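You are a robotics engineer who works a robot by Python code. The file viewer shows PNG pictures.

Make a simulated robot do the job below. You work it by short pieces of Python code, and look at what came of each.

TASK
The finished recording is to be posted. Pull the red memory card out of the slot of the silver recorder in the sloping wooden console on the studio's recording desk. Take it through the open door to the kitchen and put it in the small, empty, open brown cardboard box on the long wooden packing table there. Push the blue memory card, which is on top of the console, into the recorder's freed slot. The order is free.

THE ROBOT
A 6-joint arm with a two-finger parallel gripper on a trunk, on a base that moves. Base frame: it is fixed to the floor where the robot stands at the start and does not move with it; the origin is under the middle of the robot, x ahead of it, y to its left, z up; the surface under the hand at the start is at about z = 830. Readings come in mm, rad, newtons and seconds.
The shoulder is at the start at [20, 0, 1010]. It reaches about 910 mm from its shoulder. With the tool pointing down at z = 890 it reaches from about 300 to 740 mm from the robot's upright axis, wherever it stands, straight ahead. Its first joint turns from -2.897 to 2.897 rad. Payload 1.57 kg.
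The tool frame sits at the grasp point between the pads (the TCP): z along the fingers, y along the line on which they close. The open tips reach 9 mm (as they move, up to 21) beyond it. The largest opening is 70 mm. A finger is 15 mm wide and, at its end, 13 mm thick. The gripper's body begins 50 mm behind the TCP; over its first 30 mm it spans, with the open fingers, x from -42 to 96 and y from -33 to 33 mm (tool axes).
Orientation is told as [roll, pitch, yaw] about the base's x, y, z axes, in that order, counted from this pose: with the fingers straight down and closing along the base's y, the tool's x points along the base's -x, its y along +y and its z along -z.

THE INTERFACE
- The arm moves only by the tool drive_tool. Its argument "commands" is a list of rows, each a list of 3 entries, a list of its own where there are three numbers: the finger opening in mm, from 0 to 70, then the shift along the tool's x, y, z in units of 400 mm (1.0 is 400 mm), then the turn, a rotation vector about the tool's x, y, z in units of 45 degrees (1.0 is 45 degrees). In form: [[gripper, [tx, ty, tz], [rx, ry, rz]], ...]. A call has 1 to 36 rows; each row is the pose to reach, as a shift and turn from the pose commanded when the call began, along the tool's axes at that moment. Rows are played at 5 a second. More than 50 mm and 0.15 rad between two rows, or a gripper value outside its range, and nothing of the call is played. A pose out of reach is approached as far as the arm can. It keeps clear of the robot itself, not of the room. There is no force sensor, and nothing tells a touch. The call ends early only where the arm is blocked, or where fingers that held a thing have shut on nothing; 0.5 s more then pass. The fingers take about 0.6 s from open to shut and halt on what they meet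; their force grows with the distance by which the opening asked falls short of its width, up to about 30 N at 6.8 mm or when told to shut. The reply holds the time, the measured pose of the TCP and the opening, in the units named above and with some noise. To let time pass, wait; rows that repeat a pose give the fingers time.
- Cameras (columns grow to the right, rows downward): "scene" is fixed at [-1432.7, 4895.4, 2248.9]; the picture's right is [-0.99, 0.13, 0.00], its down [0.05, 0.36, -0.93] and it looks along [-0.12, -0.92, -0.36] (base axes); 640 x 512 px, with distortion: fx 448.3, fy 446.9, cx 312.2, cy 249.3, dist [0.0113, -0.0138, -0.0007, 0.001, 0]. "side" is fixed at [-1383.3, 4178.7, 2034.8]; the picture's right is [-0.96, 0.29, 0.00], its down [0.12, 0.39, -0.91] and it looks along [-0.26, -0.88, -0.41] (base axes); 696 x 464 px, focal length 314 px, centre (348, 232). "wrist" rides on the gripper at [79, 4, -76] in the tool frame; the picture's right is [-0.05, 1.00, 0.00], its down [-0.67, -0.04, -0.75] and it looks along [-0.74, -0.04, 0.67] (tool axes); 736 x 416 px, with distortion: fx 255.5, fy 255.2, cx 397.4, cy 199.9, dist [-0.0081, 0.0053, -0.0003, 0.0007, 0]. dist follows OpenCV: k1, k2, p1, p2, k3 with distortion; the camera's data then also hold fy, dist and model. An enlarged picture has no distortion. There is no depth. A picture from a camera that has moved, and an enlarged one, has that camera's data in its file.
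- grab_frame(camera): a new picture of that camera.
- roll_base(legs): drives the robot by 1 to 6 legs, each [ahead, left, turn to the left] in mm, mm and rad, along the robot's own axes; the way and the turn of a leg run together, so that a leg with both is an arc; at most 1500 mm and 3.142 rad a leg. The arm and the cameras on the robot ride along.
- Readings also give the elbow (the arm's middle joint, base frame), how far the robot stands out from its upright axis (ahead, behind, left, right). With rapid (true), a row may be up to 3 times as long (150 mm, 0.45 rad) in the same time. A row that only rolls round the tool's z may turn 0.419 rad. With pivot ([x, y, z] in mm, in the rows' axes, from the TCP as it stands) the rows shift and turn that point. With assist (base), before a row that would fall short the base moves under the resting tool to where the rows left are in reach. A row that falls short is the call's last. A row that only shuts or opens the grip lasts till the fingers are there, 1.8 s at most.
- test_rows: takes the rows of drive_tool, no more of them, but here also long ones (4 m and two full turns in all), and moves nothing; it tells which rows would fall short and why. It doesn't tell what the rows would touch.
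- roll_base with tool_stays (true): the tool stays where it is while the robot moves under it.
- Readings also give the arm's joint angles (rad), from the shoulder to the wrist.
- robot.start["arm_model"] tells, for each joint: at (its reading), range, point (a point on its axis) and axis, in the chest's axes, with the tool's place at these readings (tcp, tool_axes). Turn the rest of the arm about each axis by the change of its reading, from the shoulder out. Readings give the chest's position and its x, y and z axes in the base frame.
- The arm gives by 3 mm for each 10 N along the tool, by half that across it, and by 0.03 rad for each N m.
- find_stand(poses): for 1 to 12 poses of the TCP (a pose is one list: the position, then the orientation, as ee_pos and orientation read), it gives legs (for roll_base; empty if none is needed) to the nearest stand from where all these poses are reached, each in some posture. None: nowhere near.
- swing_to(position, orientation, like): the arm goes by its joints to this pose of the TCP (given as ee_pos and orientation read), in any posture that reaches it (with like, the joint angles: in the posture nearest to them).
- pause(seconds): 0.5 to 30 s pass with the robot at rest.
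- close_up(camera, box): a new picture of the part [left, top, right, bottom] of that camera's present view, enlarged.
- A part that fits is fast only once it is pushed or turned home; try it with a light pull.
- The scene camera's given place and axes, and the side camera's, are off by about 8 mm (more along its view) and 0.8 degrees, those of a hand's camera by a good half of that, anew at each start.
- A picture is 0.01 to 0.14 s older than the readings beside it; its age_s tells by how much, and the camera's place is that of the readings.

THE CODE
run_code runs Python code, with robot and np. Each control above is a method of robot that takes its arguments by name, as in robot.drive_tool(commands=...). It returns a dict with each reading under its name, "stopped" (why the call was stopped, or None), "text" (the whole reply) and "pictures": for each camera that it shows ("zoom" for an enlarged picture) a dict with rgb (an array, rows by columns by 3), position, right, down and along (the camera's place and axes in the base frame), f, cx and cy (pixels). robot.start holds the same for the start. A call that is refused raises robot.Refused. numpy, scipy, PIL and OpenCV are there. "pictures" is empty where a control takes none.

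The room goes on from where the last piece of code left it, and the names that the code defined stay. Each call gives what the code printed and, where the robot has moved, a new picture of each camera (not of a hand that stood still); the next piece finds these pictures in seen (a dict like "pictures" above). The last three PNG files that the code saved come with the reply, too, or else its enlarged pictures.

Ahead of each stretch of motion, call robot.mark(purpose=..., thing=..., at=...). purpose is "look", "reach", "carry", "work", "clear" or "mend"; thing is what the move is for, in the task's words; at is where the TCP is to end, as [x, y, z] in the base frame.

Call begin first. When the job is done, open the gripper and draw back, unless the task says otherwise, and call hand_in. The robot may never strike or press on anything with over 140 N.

Request:
begin()

```text
The code runs in /workdir/runs/start0.
time: 0.0
ee_pos: [379.0, -133.6, 1292.1]
orientation: [0.0, -0.002, 0.002]
finger_gap: 69.6
joint angles: [0.356, 0.005, 0.0, 1.354, 0.002, 1.78, -0.356]
elbow: [57.8, -15.0, 1372.7]
robot x, y, heading: [3.0, -2.1, -0.006]
stands out: [429.0, 325.0, 292.0, 285.0]
chest position: [0.6, -0.4, 1008.7]
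chest axes: [[1.0, 0.0, -0.0008], [0.0, 1.0, -0.0003], [0.0008, 0.0003, 1.0]]
at 0 s; pictures: scene, wrist, side
```

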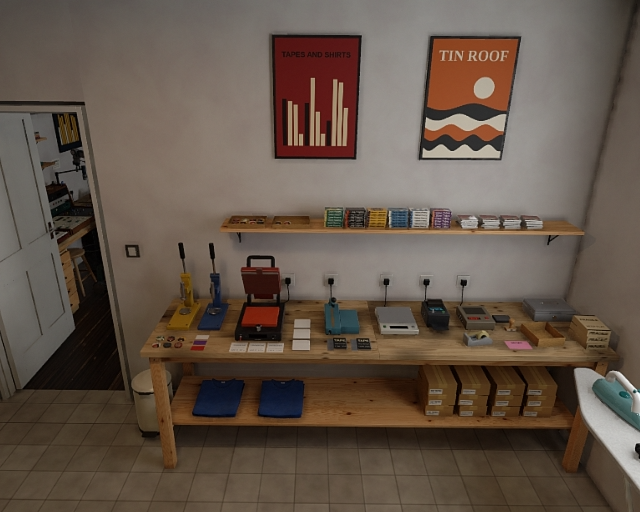

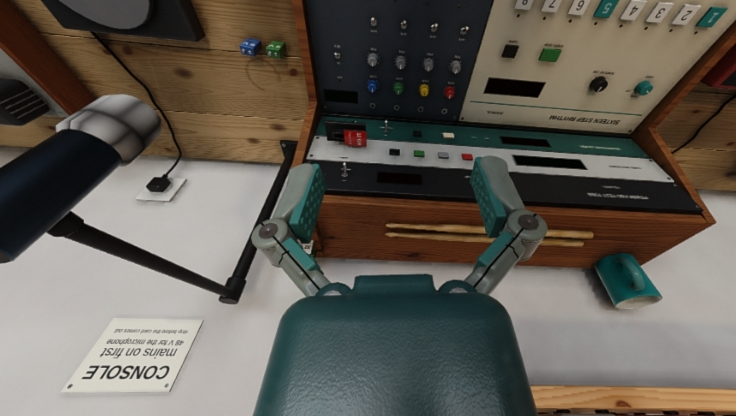

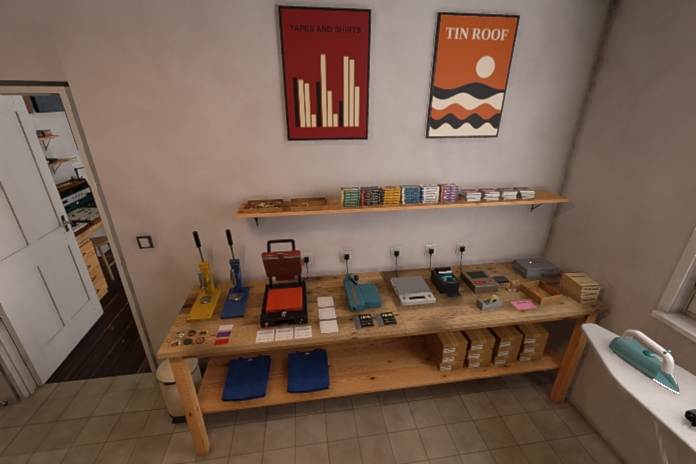

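```python
print(robot.start.keys())
for k,v in robot.start.items():
    if k!='pictures': print(k,v)
for k,v in robot.start['pictures'].items():
    print(k,{a:b for a,b in v.items() if a!='rgb'})
from PIL import Image
import cv2
r=robot.close_up(camera='wrist',box=[280,90,460,270])
print(r['text']); print({a:b for a,b in r['pictures']['zoom'].items() if a!='rgb'})
print(r['pictures']['zoom']['rgb'].shape)
r=robot.close_up(camera='scene',box=[0,90,160,410])
r=robot.close_up(camera='side',box=[0,80,180,400])
```

```text
dict_keys(['stopped', 'text', 'time', 'ee_pos', 'orientation', 'finger_gap', 'joint angles', 'elbow', 'robot x, y, heading', 'stands out', 'chest position', 'chest axes', 'pictures', 'arm_model'])
stopped None
text time: 0.0
ee_pos: [379.0, -133.6, 1292.1]
orientation: [0.0, -0.002, 0.002]
finger_gap: 69.6
joint angles: [0.356, 0.005, 0.0, 1.354, 0.002, 1.78, -0.356]
elbow: [57.8, -15.0, 1372.7]
robot x, y, heading: [3.0, -2.1, -0.006]
stands out: [429.0, 325.0, 292.0, 285.0]
chest position: [0.6, -0.4, 1008.7]
chest axes: [[1.0, 0.0, -0.0008], [0.0, 1.0, -0.0003], [0.0008, 0.0003, 1.0]]
time 0.0
ee_pos [379.0, -133.6, 1292.1]
orientation [0.0, -0.002, 0.002]
finger_gap 69.6
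joint angles [0.356, 0.005, 0.0, 1.354, 0.002, 1.78, -0.356]
elbow [57.8, -15.0, 1372.7]
robot x, y, heading [3.0, -2.1, -0.006]
stands out [429.0, 325.0, 292.0, 285.0]
chest position [0.6, -0.4, 1008.7]
chest axes [[1.0, 0.0, -0.0008], [0.0, 1.0, -0.0003], [0.0008, 0.0003, 1.0]]
arm_model {'at': [0.3564, 0.00559, 0.0, 1.35368, 0.00105, 1.77989, -0.35552], 'range': [[-2.86234, 2.86234], [-1.46608, 2.05949], [0.0, 0.0], [0.03491, 2.56563], [-2.86234, 2.86234], [-2.00713, 2.00713], [-3.00197, 3.00197]], 'point': [[19.3, -0.3, -166.4], [19.2, -0.3, 1.1], [19.7, -0.6, 109.8], [56.5, -14.4, 363.1], [153.9, -50.7, 424.4], [376.8, -133.7, 475.6], [377.0, -133.7, 405.6]], 'axis': [[0.0008, 0.0003, -1.0], [0.3489, 0.9372, 0.0006], [0.0, 0.0, 0.0], [0.3489, 0.9372, 0.0006], [0.9161, -0.3412, 0.2105], [0.3487, 0.9372, 0.0016], [0.0034, 0.0004, -1.0]], 'slides': [False, False, False, False, False, False, False], 'tcp': [377.4, -133.6, 284.5], 'tool_axes': [[-1.0, 0.0006, -0.0034], [0.0006, 1.0, 0.0004], [0.0034, 0.0004, -1.0]]}
scene {'position': array([-1432.7,  4895.4,  2248.9]), 'right': array([-0.9911,  0.133 ,  0.    ]), 'down': array([ 0.0481,  0.3587, -0.9322]), 'along': array([-0.124 , -0.9239, -0.3619]), 'f': 448.3, 'cx': 312.2, 'cy': 249.3, 'fy': 446.9, 'dist': array([ 0.0113, -0.0138, -0.0007,  0.001 ,  0.    ]), 'model': 'radial', 'age_s': 0.077}
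wrist {'position': array([ 299.3, -126.9, 1367.3]), 'right': array([ 5.540e-02,  9.984e-01, -1.000e-04]), 'down': array([ 0.6645, -0.0368,  0.7464]), 'along': array([ 0.7453, -0.0414, -0.6655]), 'f': 255.5, 'cx': 397.4, 'cy': 199.9, 'fy': 255.2, 'dist': array([-0.0081,  0.0053, -0.0003,  0.0007,  0.    ]), 'model': 'radial', 'age_s': 0.043}
side {'position': array([-1383.3,  4178.7,  2034.8]), 'right': array([-0.9584,  0.2856,  0.    ]), 'down': array([ 0.1157,  0.3882, -0.9143]), 'along': array([-0.2611, -0.8762, -0.4051]), 'f': 314.3, 'cx': 348.0, 'cy': 232.0, 'age_s': 0.09}
2.30 times; it has an f, cx and cy of its own
{'position': array([ 299.3, -126.9, 1367.3]), 'right': array([ 5.540e-02,  9.984e-01, -1.000e-04]), 'down': array([ 0.6645, -0.0368,  0.7464]), 'along': array([ 0.7453, -0.0414, -0.6655]), 'f': 588.4, 'cx': 431.4, 'cy': 253.9, 'age_s': 0.043}
(416, 736, 3)
at 0 s; pictures: 002_zoom.png, 003_zoom.png, 004_zoom.png
```

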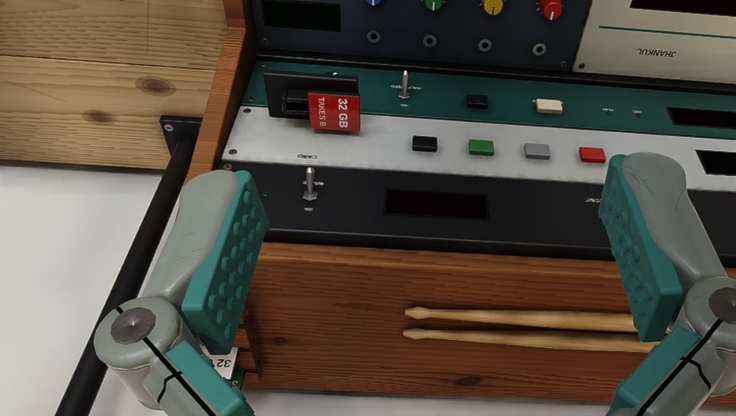

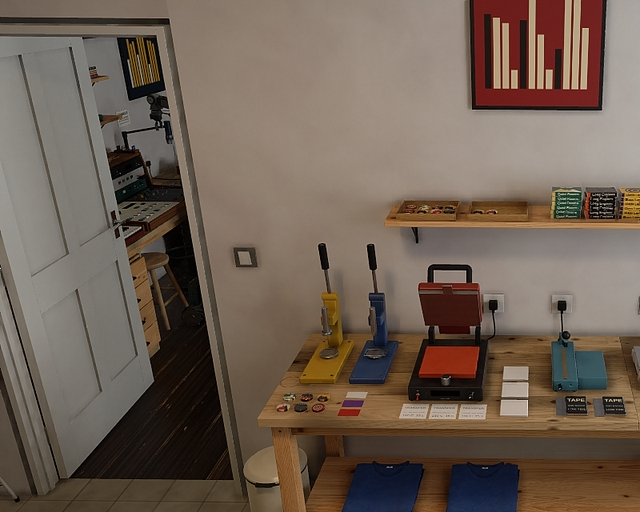

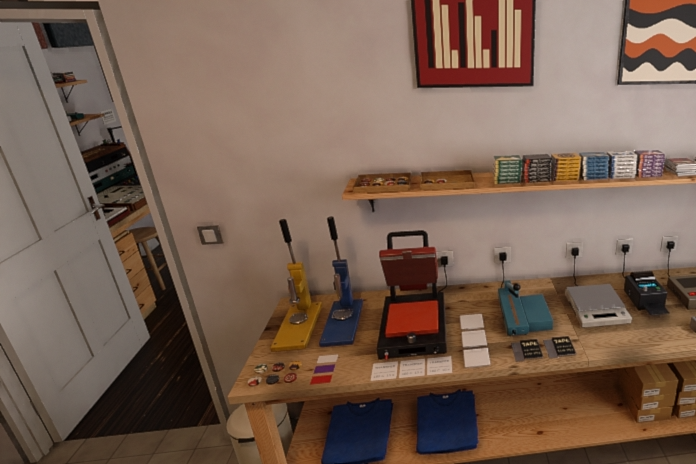

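```python
def Z(cam,box,name=None,flip=None):
    r=robot.close_up(camera=cam,box=list(box))
    p=r['pictures']['zoom']
    if name:
        im=p['rgb']
        if flip: im=im[::-1,::-1]
        Image.fromarray(np.ascontiguousarray(im)).save(name)
    print(r['text'][:100], p['f'],p['cx'],p['cy'])
    return p
z0a=Z('wrist',[295,103,417,172],'a.png')
z0b=Z('wrist',[250,215,372,284],'b.png')
w0=robot.start['pictures']['wrist']
Image.fromarray(cv2.resize(np.ascontiguousarray(w0['rgb'][::-1,::-1]),None,fx=2,fy=2,interpolation=cv2.INTER_CUBIC)).save('c.png')
```

```text
6.00 times; it has an f, cx and cy of its own 1533.3 617.1 583.4
5.99 times; it has an f, cx and cy of its own 1531.4 887.7 -90.7
at 0 s; pictures: a.png, b.png, c.png
```

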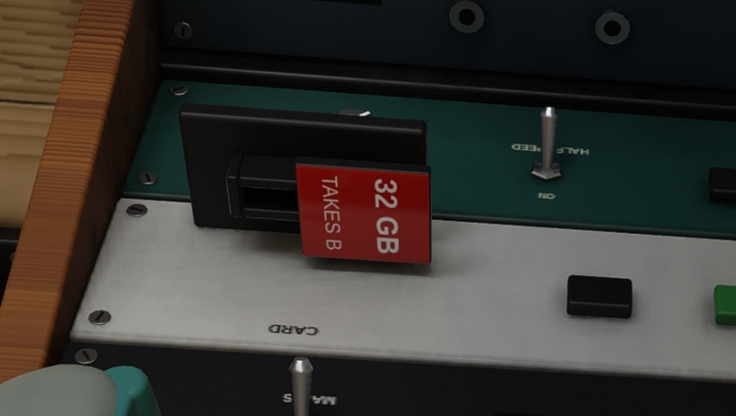

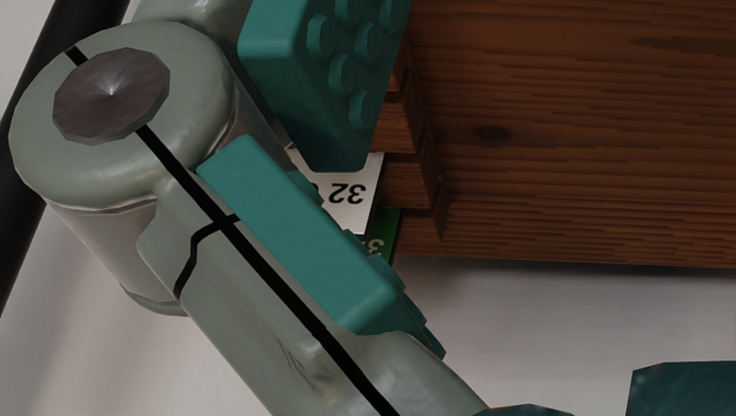

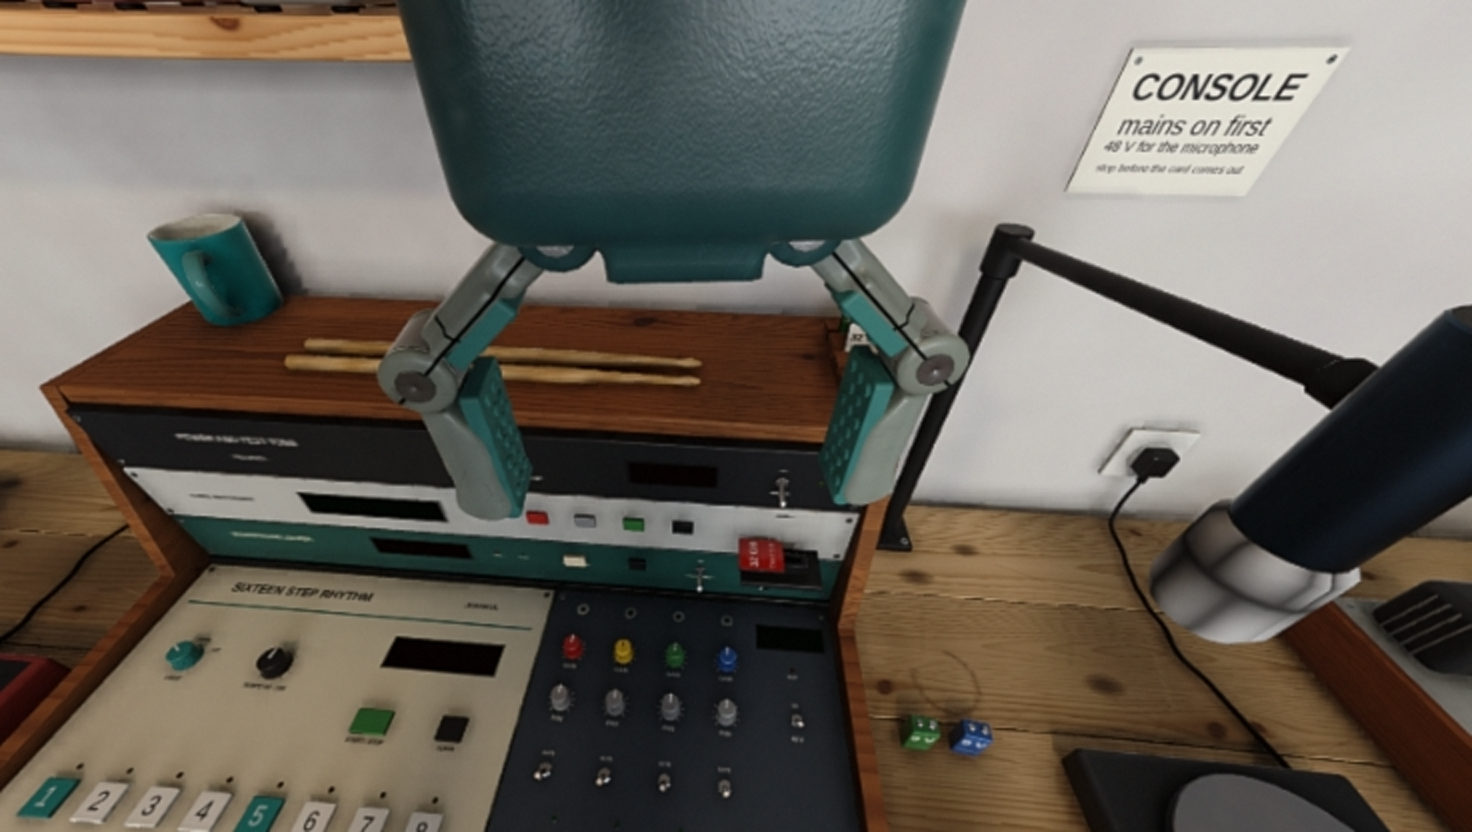

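```python
zs1=Z('scene',[15,150,121,235],'a.png')
zs2=Z('side',[20,160,136,237],'b.png')
zs3=Z('scene',[490,290,596,375],'c.png')
```

```text
6.01 times; it has an f, cx and cy of its own 2693.5 1786.3 597.1
6.00 times; it has an f, cx and cy of its own 1885.8 1968.0 433.0
6.01 times; it has an f, cx and cy of its own 2696.2 -1063.4 -245.3
at 0 s; pictures: a.png, b.png, c.png
```

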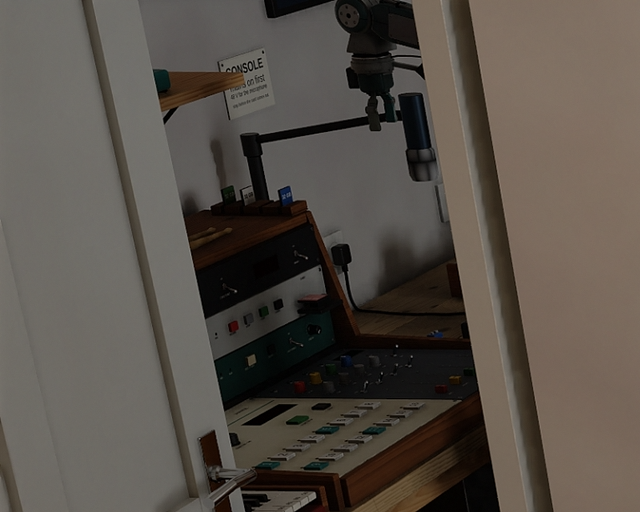

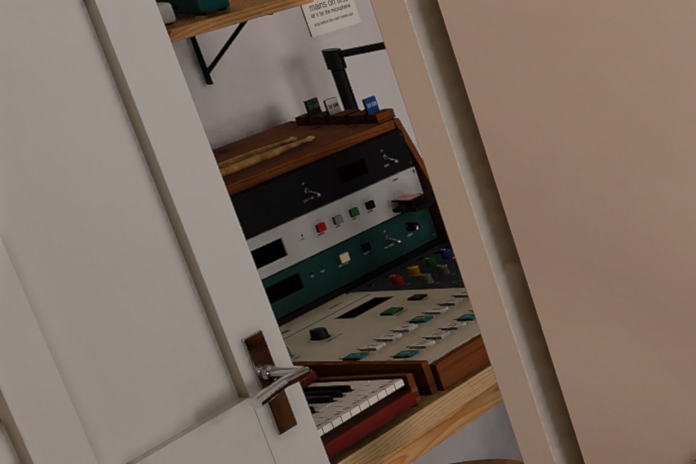

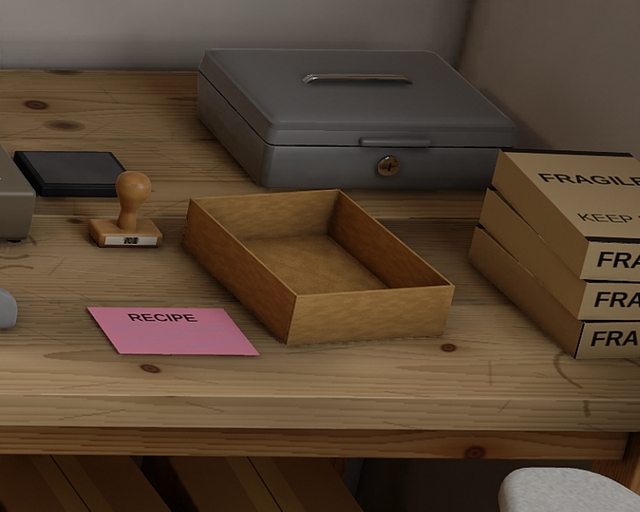

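```python
def crop(p,box,k,name,gamma=1.0,grid=None):
    im=p['rgb'][box[1]:box[3],box[0]:box[2]].astype(np.float32)/255
    im=(np.clip(im,0,1)**gamma*255).astype(np.uint8)
    im=cv2.resize(im,None,fx=k,fy=k,interpolation=cv2.INTER_CUBIC)
    if grid:
        for x in range((box[0]//grid+1)*grid,box[2],grid):
            X=int((x-box[0]+0.5)*k); cv2.line(im,(X,0),(X,8),(255,255,0),1); cv2.putText(im,str(x),(X-12,20),0,0.4,(255,255,0),1)
        for y in range((box[1]//grid+1)*grid,box[3],grid):
            Y=int((y-box[1]+0.5)*k); cv2.line(im,(0,Y),(8,Y),(255,255,0),1); cv2.putText(im,str(y),(10,Y+4),0,0.4,(255,255,0),1)
    Image.fromarray(im).save(name)
crop(zs1,[190,170,370,350],6,'a.png',0.55,20)
crop(zs2,[280,80,460,260],6,'b.png',0.6,20)
crop(z0a,[150,80,470,300],4,'c.png',0.5,20)
```

```text
at 0 s; pictures: a.png, b.png, c.png
```

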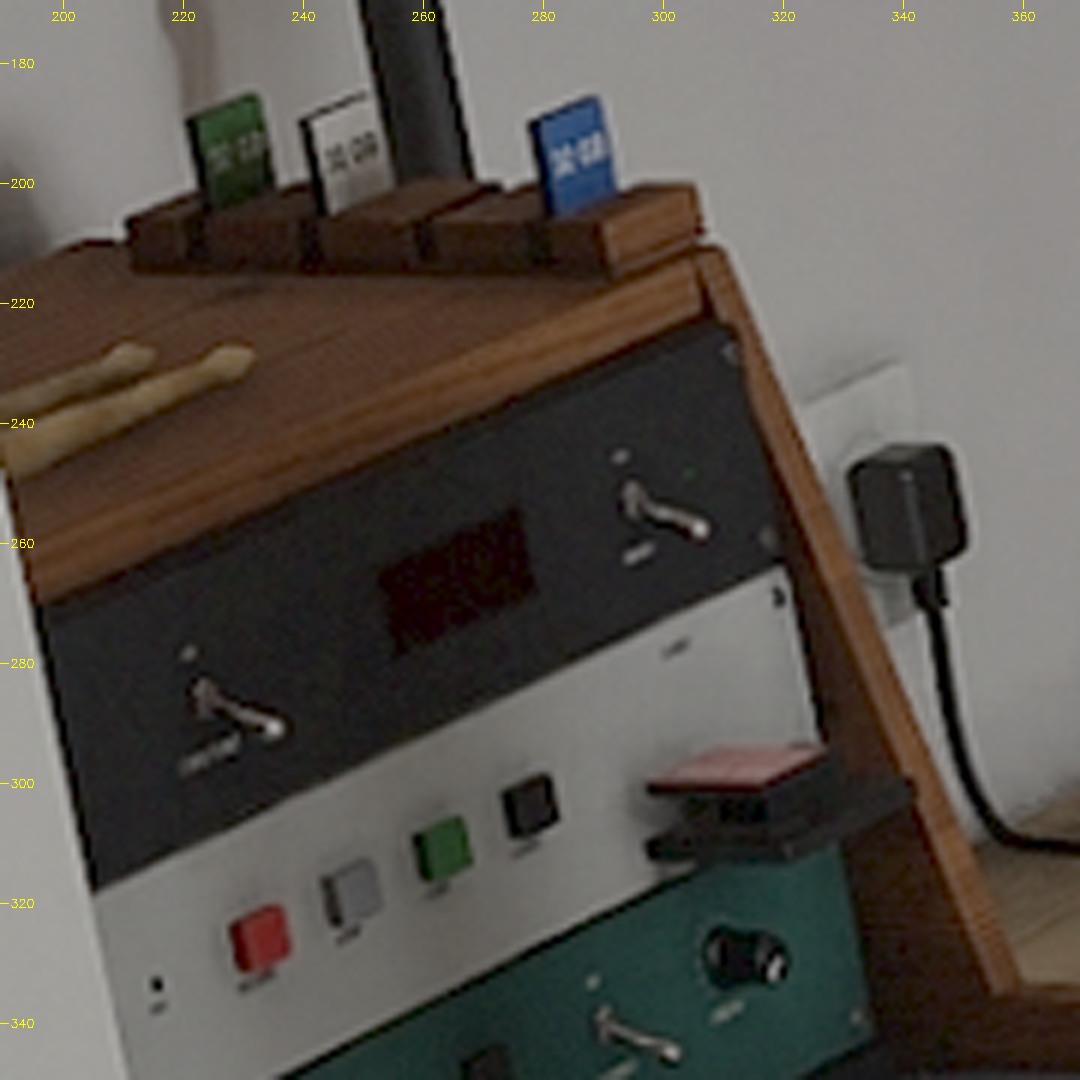

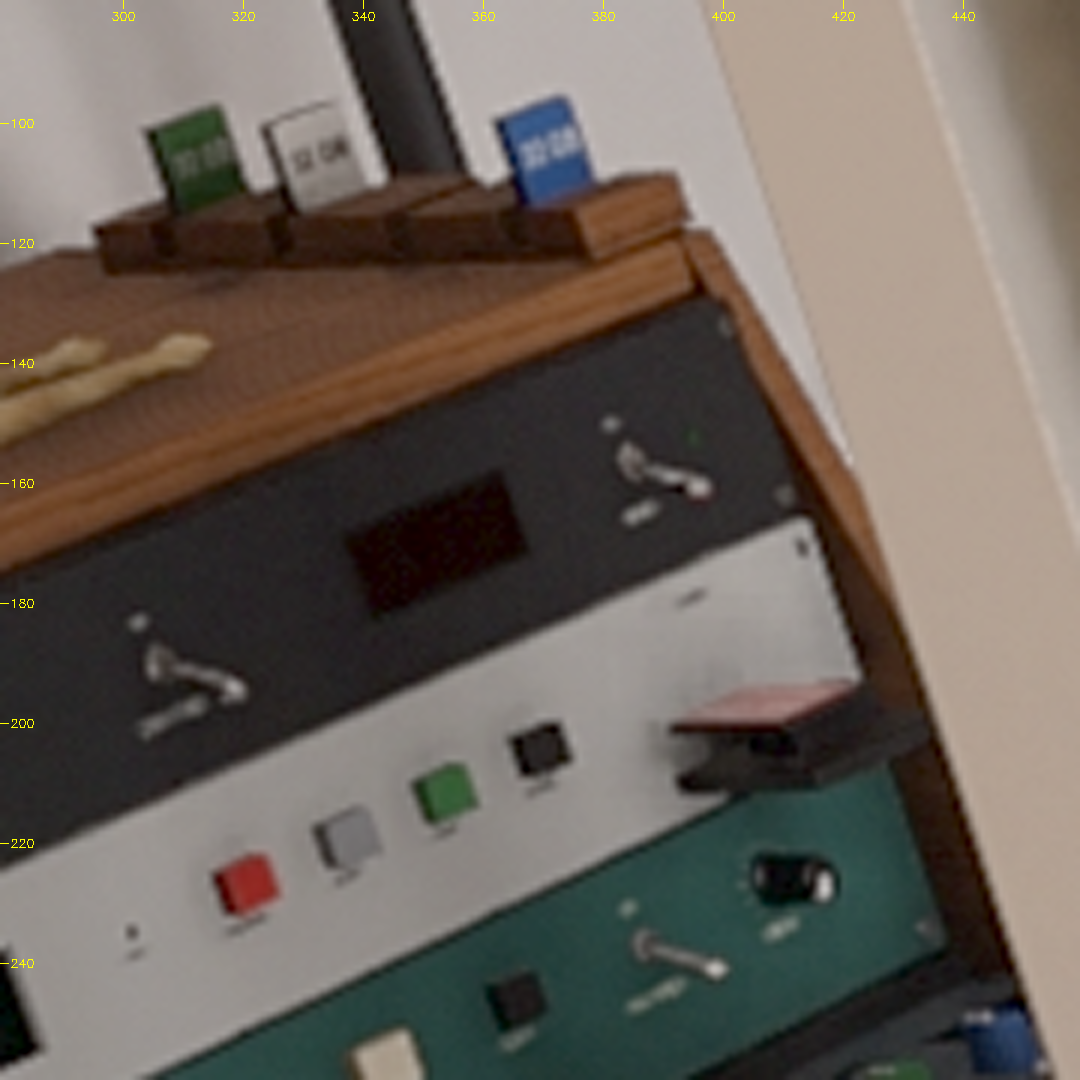

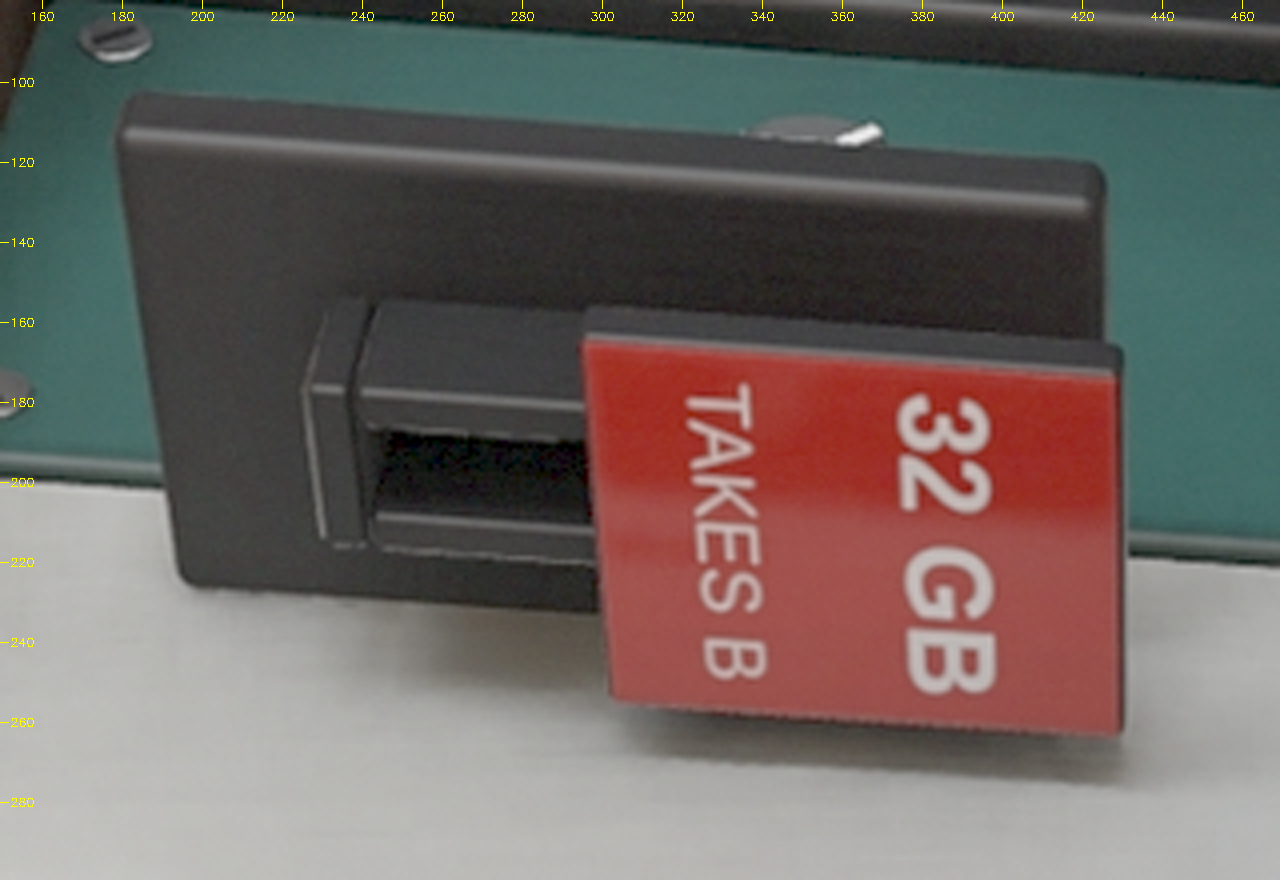

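```python
from scipy.spatial.transform import Rotation as Rot
from scipy.optimize import least_squares
np.set_printoptions(precision=2,suppress=True,linewidth=160)
def camR(p): 
    R=np.array([p['right'],p['down'],p['along']],float).T
    u,s,vt=np.linalg.svd(R); return u@vt
def ray(p,uv):
    if 'dist' in p and p['dist'] is not None:
        K=np.array([[p['f'],0,p['cx']],[0,p.get('fy',p['f']),p['cy']],[0,0,1]])
        x,y=cv2.undistortPoints(np.array([[uv]],float),K,np.array(p['dist'],float))[0,0]
    else:
        x=(uv[0]-p['cx'])/p['f']; y=(uv[1]-p['cy'])/p.get('fy',p['f'])
    d=camR(p)@np.array([x,y,1.]); return np.array(p['position'],float),d/np.linalg.norm(d)
def proj(p,P):
    c=camR(p).T@(np.array(P,float)-p['position'])
    if 'dist' in p and p['dist'] is not None:
        K=np.array([[p['f'],0,p['cx']],[0,p.get('fy',p['f']),p['cy']],[0,0,1]])
        return cv2.projectPoints(c.reshape(1,3),np.zeros(3),np.zeros(3),K,np.array(p['dist'],float))[0][0,0]
    return np.array([p['cx']+p['f']*c[0]/c[2],p['cy']+p.get('fy',p['f'])*c[1]/c[2]])
def tri(*obs):
    A=np.zeros((3,3));b=np.zeros(3);rs=[ray(p,uv) for p,uv in obs]
    for o,d in rs:
        M=np.eye(3)-np.outer(d,d);A+=M;b+=M@o
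    P=np.linalg.solve(A,b)
    return P,[round(float(np.linalg.norm(np.cross(P-o,d))),1) for o,d in rs]
def onplane(p,uv,n,c):
    o,d=ray(p,uv); n=np.array(n,float); return o+d*(c-n@o)/(n@d)
def onz(p,uv,z): return onplane(p,uv,[0,0,1],z)
print('tcp in scene',proj(zs1,[379,-133.6,1292]),proj(zs1,[379,-133.6+41,1283]),proj(zs1,[379,-133.6-41,1283]))
pts={'card +y near panel':((430,263),(297.5,300),(391,200)),'card +y outer':((429,173),(315,300.5),(411,200.5)),'card -y outer':((296,164),(328,294),(423,193)),'card -y panel':((302,254),(310,294),(403,193.5)),
'plate -y outer':((179,111),(341,299),(436,198)),'plate +y outer':((425,129),(320,310),(415,208)),'silver top right':((71,337),(320,263.5),(414,165.5)),'silver bot right':((119,198),(329,309),(427,207)),
'toggle tip':((301,364),(306,257),(396,160)),'toggle2 tip':((549,112),(301.5,345),(398.5,241)),'black btn':((600,287),(278.5,303.5),(370,204))}
for k,(a,b,c) in pts.items(): print(k,tri((z0a,a),(zs1,b)),tri((z0a,a),(zs2,c)))
crop(zs1,[320,0,470,200],5,'a.png',0.55,20)
```

```text
tcp in scene [394.11 131.23] [387.03 140.97] [402.96 131.68]
card +y near panel (array([ 610.32, -201.31,  967.47]), [15.8, 15.8]) (array([ 607.03, -209.41,  935.62]), [6.1, 6.1])
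card +y outer (array([ 577.45, -196.2 ,  967.35]), [16.3, 16.3]) (array([ 573.06, -205.34,  932.7 ]), [6.8, 6.8])
card -y outer (array([ 569.15, -235.54,  969.83]), [15.2, 15.2]) (array([ 566.51, -247.11,  935.29]), [6.1, 6.1])
card -y panel (array([ 603.07, -241.5 ,  968.57]), [15.2, 15.2]) (array([ 601.74, -252.06,  935.91]), [5.3, 5.3])
plate -y outer (array([ 561.4 , -272.22,  950.98]), [16.1, 16.1]) (array([ 562.62, -287.82,  911.61]), [3.3, 3.3])
plate +y outer (array([ 572.9 , -198.14,  949.36]), [16.1, 16.1]) (array([ 569.71, -207.02,  915.47]), [4.8, 4.8])
silver top right (array([ 600.69, -306.45, 1009.25]), [15.5, 15.5]) (array([ 599.12, -321.68,  975.76]), [7.0, 7.0])
silver bot right (array([ 605.31, -312.13,  923.46]), [12.5, 12.5]) (array([ 605.93, -328.68,  885.88]), [8.3, 8.3])
toggle tip (array([ 592.07, -230.04, 1038.84]), [16.5, 16.5]) (array([ 588.63, -239.51, 1008.49]), [5.9, 5.9])
toggle2 tip (array([ 602.8 , -163.49,  893.82]), [16.3, 16.3]) (array([ 599.31, -170.  ,  860.36]), [4.4, 4.4])
black btn (array([ 620.27, -146.44,  974.22]), [17.7, 17.7]) (array([ 615.67, -151.41,  944.5 ]), [4.4, 4.4])
at 0 s; pictures: a.png
```

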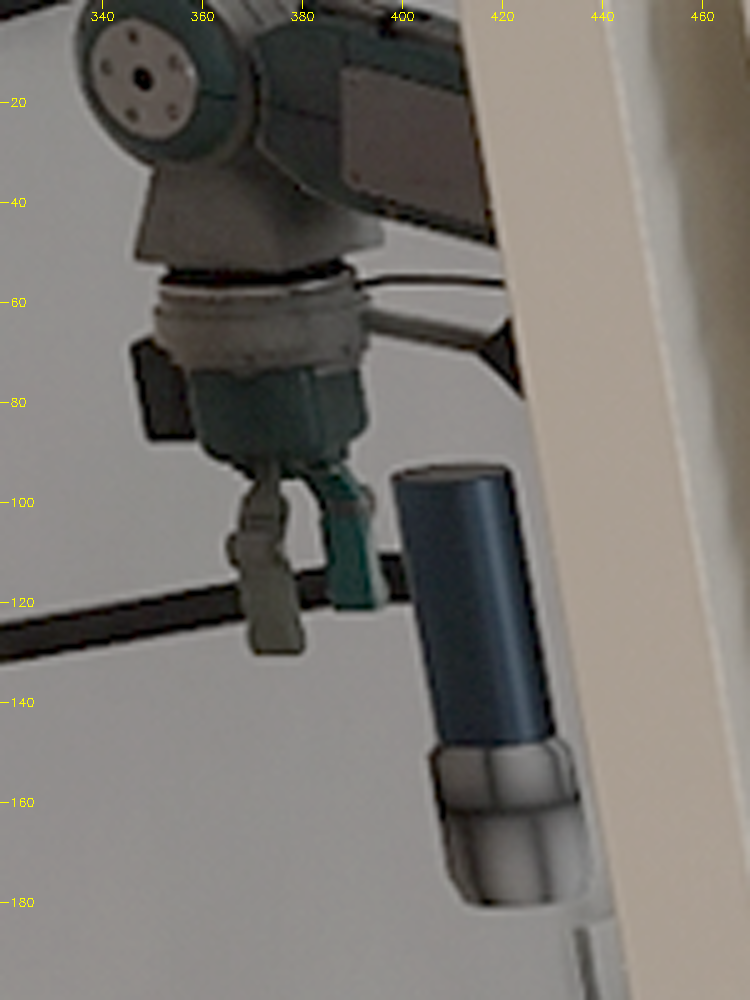

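```python
zs1c=dict(zs1); zs1c['cx']-=12; zs1c['cy']-=10.8
for k,(a,b,c) in pts.items(): 
    P,e=tri((z0a,a),(zs1c,b)); print(k,P,e, proj(zs2,P)-c)
print('mic bottom',tri((w0,(118,128)),(zs1c,(423,178))))
print('pole top',tri((w0,(229,300)),(zs1c,(250,135))))
for y in (-260,-280,-300):
    print('blue',y,[onplane(zs1c,uv,[0,1,0],y+dy) for uv,dy in (((279,189.5),18),((289,185.5),-18),((282,205.5),18))])
```

```text
card +y near panel [ 606.33 -205.31  951.95] [3.1, 3.1] [-7.08 -8.57]
card +y outer [ 573.71 -200.59  950.93] [4.0, 4.0] [-8.73 -9.26]
card -y outer [ 565.92 -241.34  952.57] [3.0, 3.0] [-7.53 -8.44]
card -y panel [ 599.57 -246.76  952.29] [2.7, 2.7] [-5.92 -8.18]
plate -y outer [ 558.78 -279.8   932.29] [4.1, 4.1] [-4.89 -9.25]
plate +y outer [ 569.29 -202.73  932.4 ] [3.9, 3.9] [-6.55 -8.3 ]
silver top right [ 597.74 -313.63  992.8 ] [2.7, 2.7] [-7.98 -8.47]
silver bot right [ 602.84 -320.04  905.14] [0.0, 0.0] [-8.23 -9.12]
toggle tip [ 587.94 -234.51 1024.1 ] [3.7, 3.7] [-6.93 -8.31]
toggle2 tip [ 598.89 -166.99  877.14] [4.1, 4.1] [-6.07 -8.31]
black btn [ 615.69 -149.07  959.75] [5.1, 5.1] [-5.93 -8.11]
mic bottom (array([ 437.43, -442.42, 1122.14]), [0.9, 0.9])
pole top (array([ 726.75, -442.  , 1208.26]), [4.2, 4.2])
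blue -260 [array([ 616.84, -242.  , 1150.66]), array([ 612.66, -278.  , 1149.82]), array([ 617.29, -242.  , 1121.13])]
blue -280 [array([ 624.82, -262.  , 1146.38]), array([ 620.56, -298.  , 1145.57]), array([ 625.27, -262.  , 1116.74])]
blue -300 [array([ 632.8 , -282.  , 1142.11]), array([ 628.47, -318.  , 1141.32]), array([ 633.25, -282.  , 1112.35])]
at 0 s; pictures: none, as the robot has not moved
```

```python
R0=np.diag([-1.,1,-1])
def Rof(o): return Rot.from_euler('xyz',o).as_matrix()@R0
def Oof(R): return Rot.from_matrix(R@R0).as_euler('xyz')
def Rpy(pitch_deg,yaw_deg,roll_deg=0): return Rof(np.radians([roll_deg,-pitch_deg,yaw_deg]))
S={'P':np.array(robot.start['ee_pos'],float),'R':Rof(robot.start['orientation']),'g':70,'last':robot.start}
def mkrows(way,speed=150,wspeed=0.55,ease=True):
    # way: list of (P,R,g); one flowing path through them
    P0,Rs,g0=S['P'],S['R'],S['g']
    K=[(P0,Rs,g0)]+[(np.array(p,float),R,g) for p,R,g in way]
    T=[0]
    for a,b in zip(K[:-1],K[1:]):
        T.append(T[-1]+max(np.linalg.norm(b[0]-a[0])/speed,Rot.from_matrix(a[1].T@b[1]).magnitude()/wspeed,1e-3))
    n=max(1,int(np.ceil(T[-1]*5*(1.2 if ease else 1))))
    rows=[]
    for i in range(1,n+1):
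        s=i/n
        if ease: s=0.4*s+0.6*(3*s*s-2*s**3)
        t=s*T[-1]; j=min(max(np.searchsorted(T,t)-1,0),len(K)-2); u=(t-T[j])/(T[j+1]-T[j])
        a,b=K[j],K[j+1]
        P=a[0]+(b[0]-a[0])*u; R=a[1]@Rot.from_rotvec(Rot.from_matrix(a[1].T@b[1]).as_rotvec()*u).as_matrix(); g=a[2]+(b[2]-a[2])*u
        rows.append([float(np.clip(g,0,70)),(Rs.T@(P-P0)/400).tolist(),(Rot.from_matrix(Rs.T@R).as_rotvec()/(np.pi/4)).tolist()])
    return rows,K[-1]
def show(r):
    print('t',r['time'],'stopped',r['stopped'],'pos',r['ee_pos'],'ori deg',np.degrees(r['orientation']),'gap',r['finger_gap'],'\n joints',r['joint angles'],'base',r['robot x, y, heading'],'out',r['stands out'],'elbow',r['elbow'])
def go(way,**k):
    rows,e=mkrows(way,**k)
    r=robot.drive_tool(commands=rows)
    if r['stopped']:
        S['P']=np.array(r['ee_pos'],float);S['R']=Rof(r['orientation']);S['g']=e[2]; print(r['text'])
    else: S['P'],S['R'],S['g']=e
    S['last']=r; show(r); print(' cmd',S['P'],np.degrees(Oof(S['R'])))
    return r
def test(way,**k):
    rows,e=mkrows(way,**k); r=robot.test_rows(commands=rows); print(len(rows),r['text']); return r
way=[((470,-205,1080),Rpy(35,-8),70)]
test(way+[((562,-220,965),Rpy(35,-8),70)])
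robot.mark(purpose='reach',thing='red memory card',at=[562,-220,965])
r1=go(way)
w1=robot.grab_frame(camera='wrist')['pictures']['wrist']
print(proj(w1,[586,-235,945]))
```

```text
16 every row is in reach
t 3.3 stopped None pos [468.4, -203.5, 1081.0] ori deg [  0.   -35.07  -8.19] gap 69.6 
 joints [0.506, 0.042, 0.0, 2.007, 0.405, 0.546, -0.651] base [3.0, -2.1, -0.006] out [487.0, 325.0, 292.0, 285.0] elbow [67.0, -28.0, 1371.3]
 cmd [ 470. -205. 1080.] [  0. -35.  -8.]
[382.29  70.02]
at 3 s; pictures: scene, wrist, side
```

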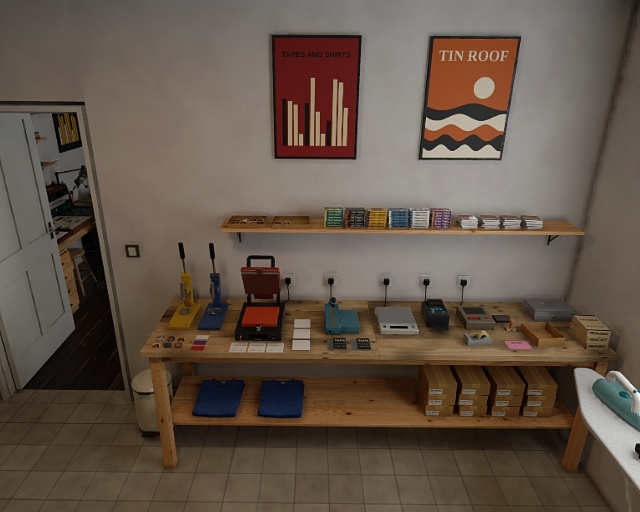

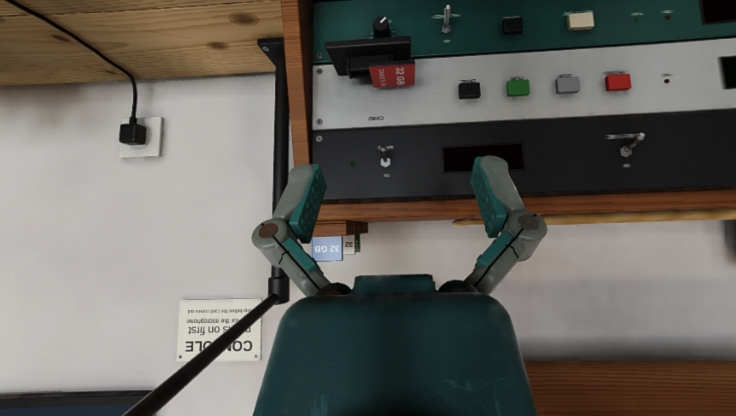

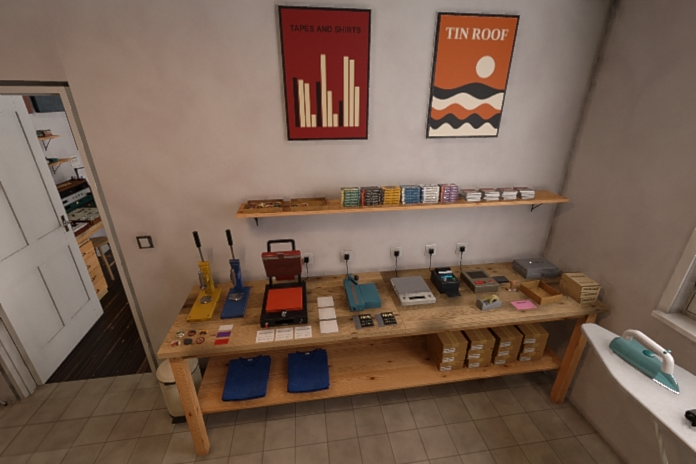

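```python
z1a=Z('wrist',[312,30,434,99])
z1b=Z('wrist',[280,205,402,274])
z1c=Z('wrist',[300,105,422,174])
crop(z1a,[0,0,736,416],2,'a.png',0.6,50)
crop(z1b,[0,0,736,416],2,'b.png',0.8,50)
crop(z1c,[0,0,736,416],2,'c.png',0.7,50)
for p in (w1,z1a,z1b,z1c): print(p['position'],p['along'].tolist(),p['right'].tolist())
```

```text
5.99 times; it has an f, cx and cy of its own 1531.4 515.2 1021.9
6.00 times; it has an f, cx and cy of its own 1533.3 707.3 -30.5
6.01 times; it has an f, cx and cy of its own 1535.2 587.5 571.7
[ 362.7 -182.7 1098.9] [0.9763, -0.1809, -0.1187] [0.1856, 0.9822, 0.0304]
[ 362.7 -182.7 1098.9] [0.9763, -0.1809, -0.1187] [0.1856, 0.9822, 0.0304]
[ 362.7 -182.7 1098.9] [0.9763, -0.1809, -0.1187] [0.1856, 0.9822, 0.0304]
[ 362.7 -182.7 1098.9] [0.9763, -0.1809, -0.1187] [0.1856, 0.9822, 0.0304]
at 3 s; pictures: a.png, b.png, c.png
```

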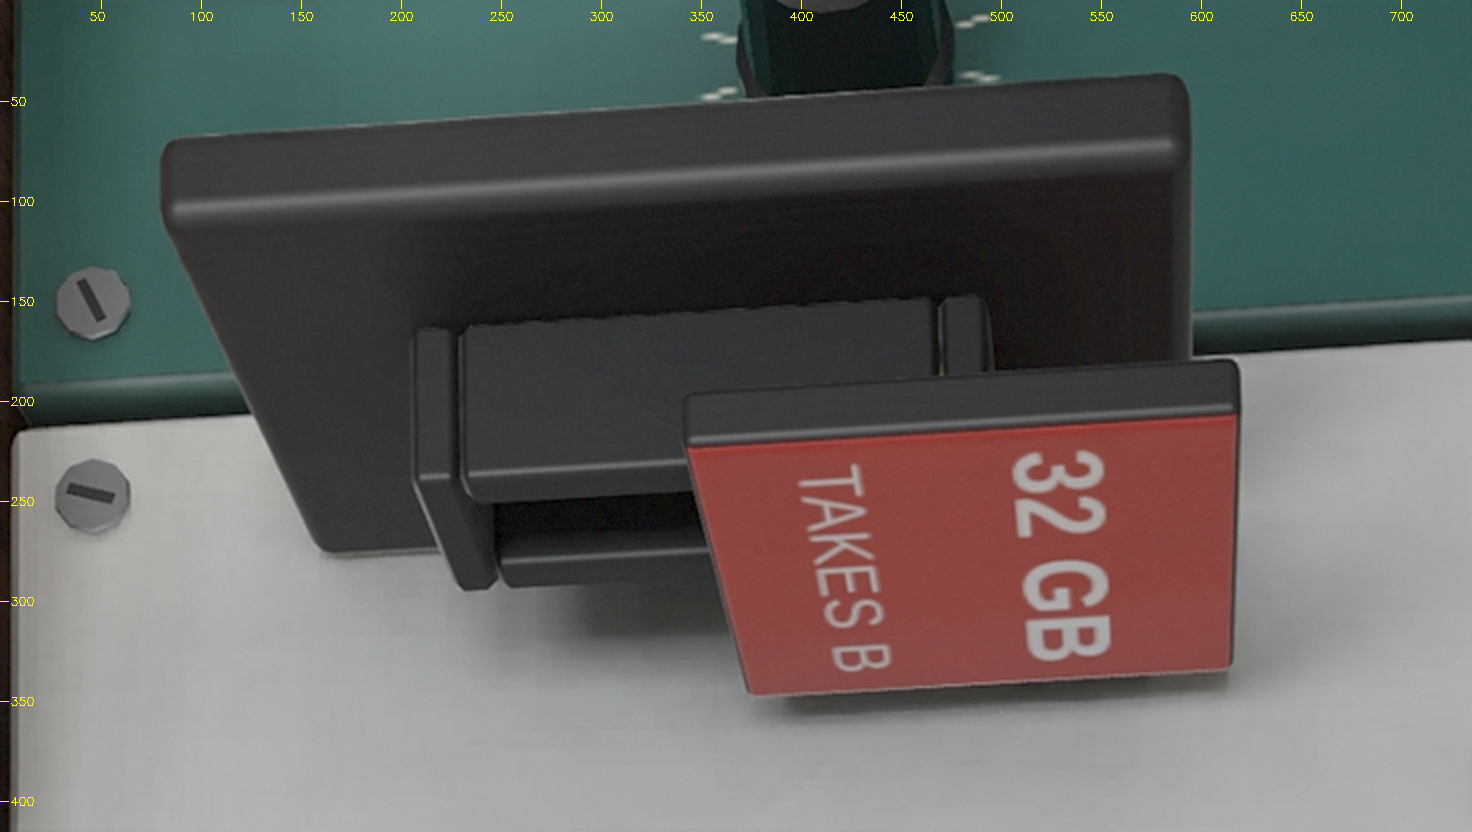

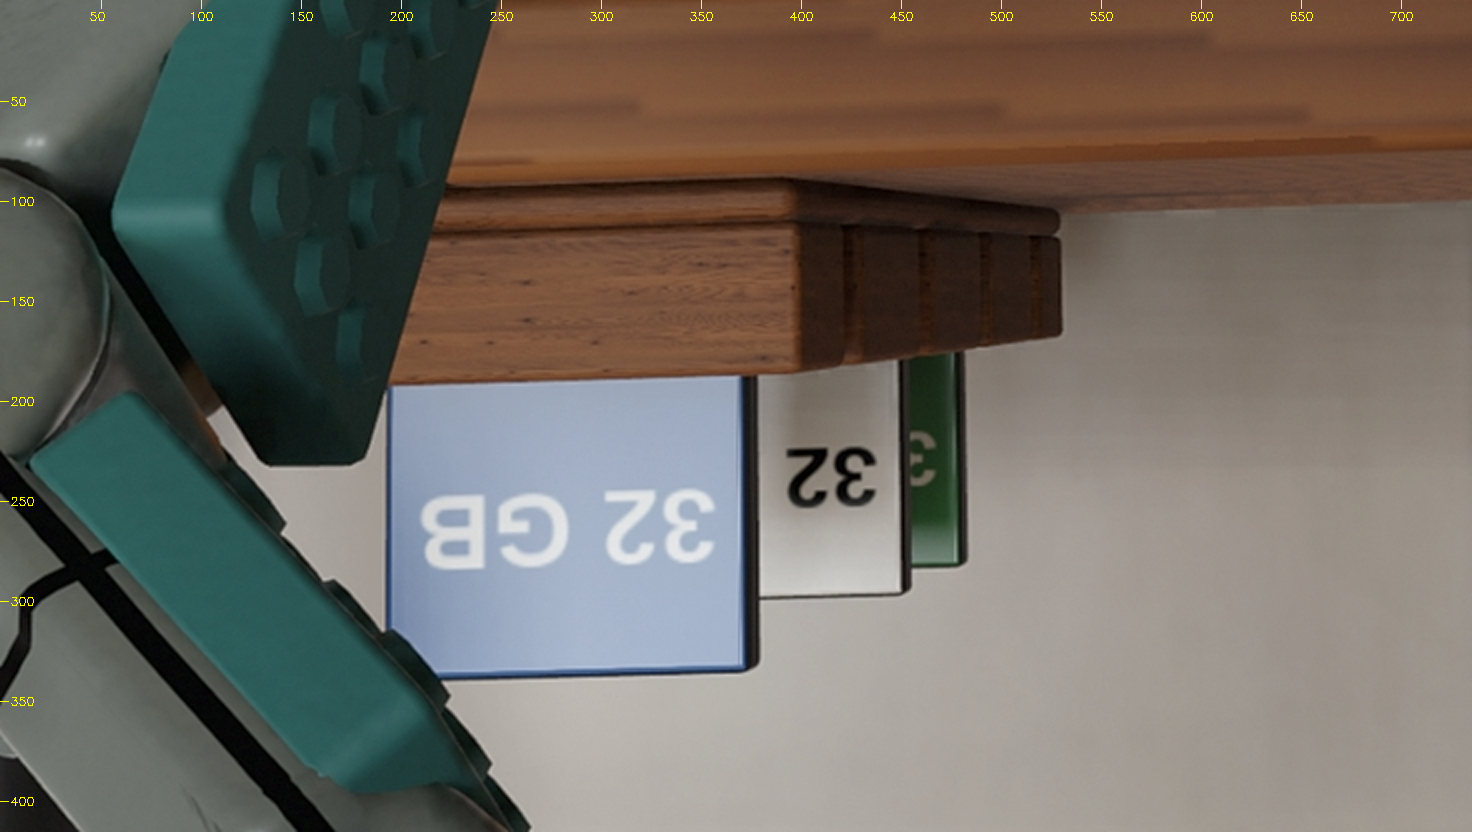

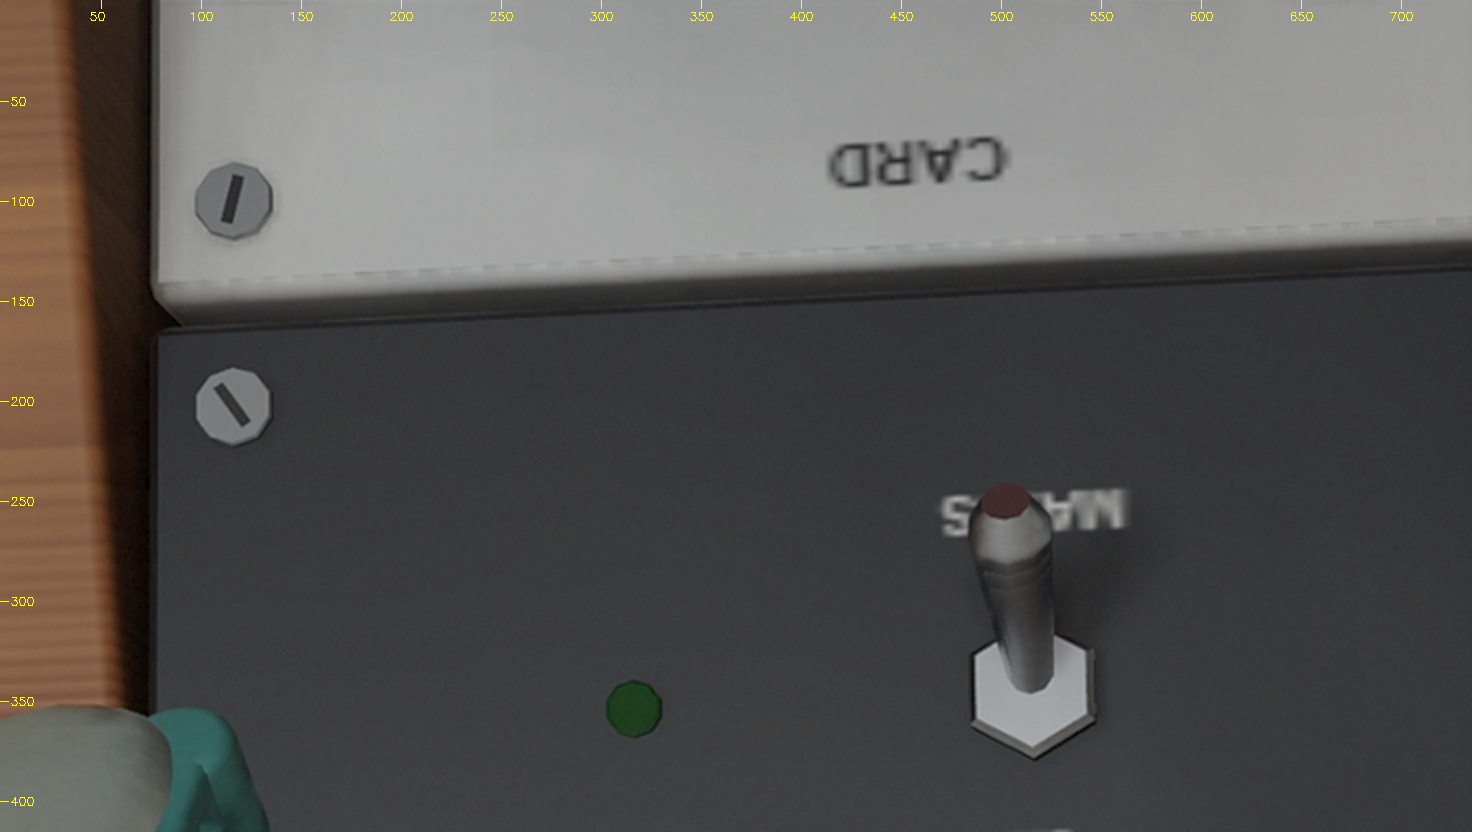

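```python
obs={
'c_mo':[(z0a,(295.5,164.3)),(z1a,(344,223.5))],
'c_po':[(z0a,(428.5,174)),(z1a,(618,206.5))],
'c_pp':[(z0a,(429.3,263.8)),(z1a,(613.5,334))],
'c_mp':[(z0a,(302.3,254.5)),(z1a,(374.5,347))],
'scr_gu':[(z0a,(148.5,177)),(z1a,(46,150))],
'scr_sl':[(z0a,(136.5,209)),(z1a,(45.5,246.5))],
'scr_su':[(z0a,(99.5,316)),(z1c,(116,99.5))],
'scr_bl':[(z0a,(85.5,355)),(z1c,(115.5,202))],
'tog':[(z0a,(301,359)),(z1c,(501.5,249.5))],
'sock_top_mo':[(z0a,(226,175.7)),(z1a,(207,238.5))],
'sock_top_mp':[(z0a,(230,215.5)),(z1a,(229,294))],
'sock_bot_mo':[(z0a,(231,153)),(z1a,(206,164))],
'plate_top_mo':[(z0a,(179.5,112)),(z1a,(84,106))],
'plate_top_po':[(z0a,(423,130.5)),(z1a,(590,72))],
'CARD':[(z0a,(293,329.5)),(z1c,(458.5,81))],
}
T={}
for k,o in obs.items():
    T[k],e=tri(*o); print(k,T[k],e)
for a,b in (('c_mo','c_po'),('c_mp','c_pp'),('c_mo','c_mp'),('c_po','c_pp'),('plate_top_mo','plate_top_po'),('scr_sl','scr_su')):
    d=T[b]-T[a]; print(a,b,d,np.linalg.norm(d),np.degrees(np.arctan2(d[1],d[0])))
f1L=Z('wrist',[240,150,362,219]); f1R=Z('wrist',[440,145,562,214])
crop(f1L,[0,0,736,416],2,'a.png',0.7,50)
crop(f1R,[0,0,736,416],2,'b.png',0.7,50)
f1=Z('wrist',[240,140,560,320]); crop(f1,[0,0,736,416],2,'c.png',0.7,50)
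```

```text
c_mo [ 558.04 -239.92  959.74] [0.2, 0.2]
c_po [ 564.65 -200.8   958.55] [0.9, 0.9]
c_pp [ 599.37 -205.74  956.84] [0.8, 0.8]
c_mp [ 592.68 -245.33  957.71] [0.1, 0.1]
scr_gu [ 587.78 -302.22  916.59] [0.5, 0.5]
scr_sl [ 589.04 -303.02  933.42] [0.7, 0.7]
scr_su [ 591.64 -304.18  986.75] [0.7, 0.7]
scr_bl [ 592.72 -304.79 1004.24] [0.8, 0.8]
tog [ 582.96 -234.98 1022.07] [0.3, 0.3]
sock_top_mo [ 564.45 -263.51  954.23] [0.3, 0.3]
sock_top_mp [ 579.59 -266.02  953.43] [0.4, 0.4]
sock_bot_mo [ 563.73 -263.5   942.75] [0.5, 0.5]
plate_top_mo [ 548.87 -275.93  942.32] [0.6, 0.6]
plate_top_po [ 560.65 -203.52  940.38] [1.0, 1.0]
CARD [ 600.39 -245.99  986.25] [0.1, 0.1]
c_mo c_po [ 6.61 39.12 -1.18] 39.691371769541256 80.41477707270114
c_mp c_pp [ 6.7  39.58 -0.87] 40.155130901029565 80.39669450192041
c_mo c_mp [34.64 -5.41 -2.02] 35.11424157939003 -8.87640849208841
c_po c_pp [34.73 -4.95 -1.71] 35.11926597541378 -8.105794207676723
plate_top_mo plate_top_po [11.79 72.42 -1.94] 73.39419215356604 80.7551978820254
scr_sl scr_su [ 2.6  -1.16 53.32] 53.40008165613848 -24.04917753819274
6.00 times; it has an f, cx and cy of its own 1533.3 948.1 300.5
6.02 times; it has an f, cx and cy of its own 1537.1 -255.9 330.6
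2.29 times; it has an f, cx and cy of its own 585.8 362.5 138.4
at 3 s; pictures: a.png, b.png, c.png
```

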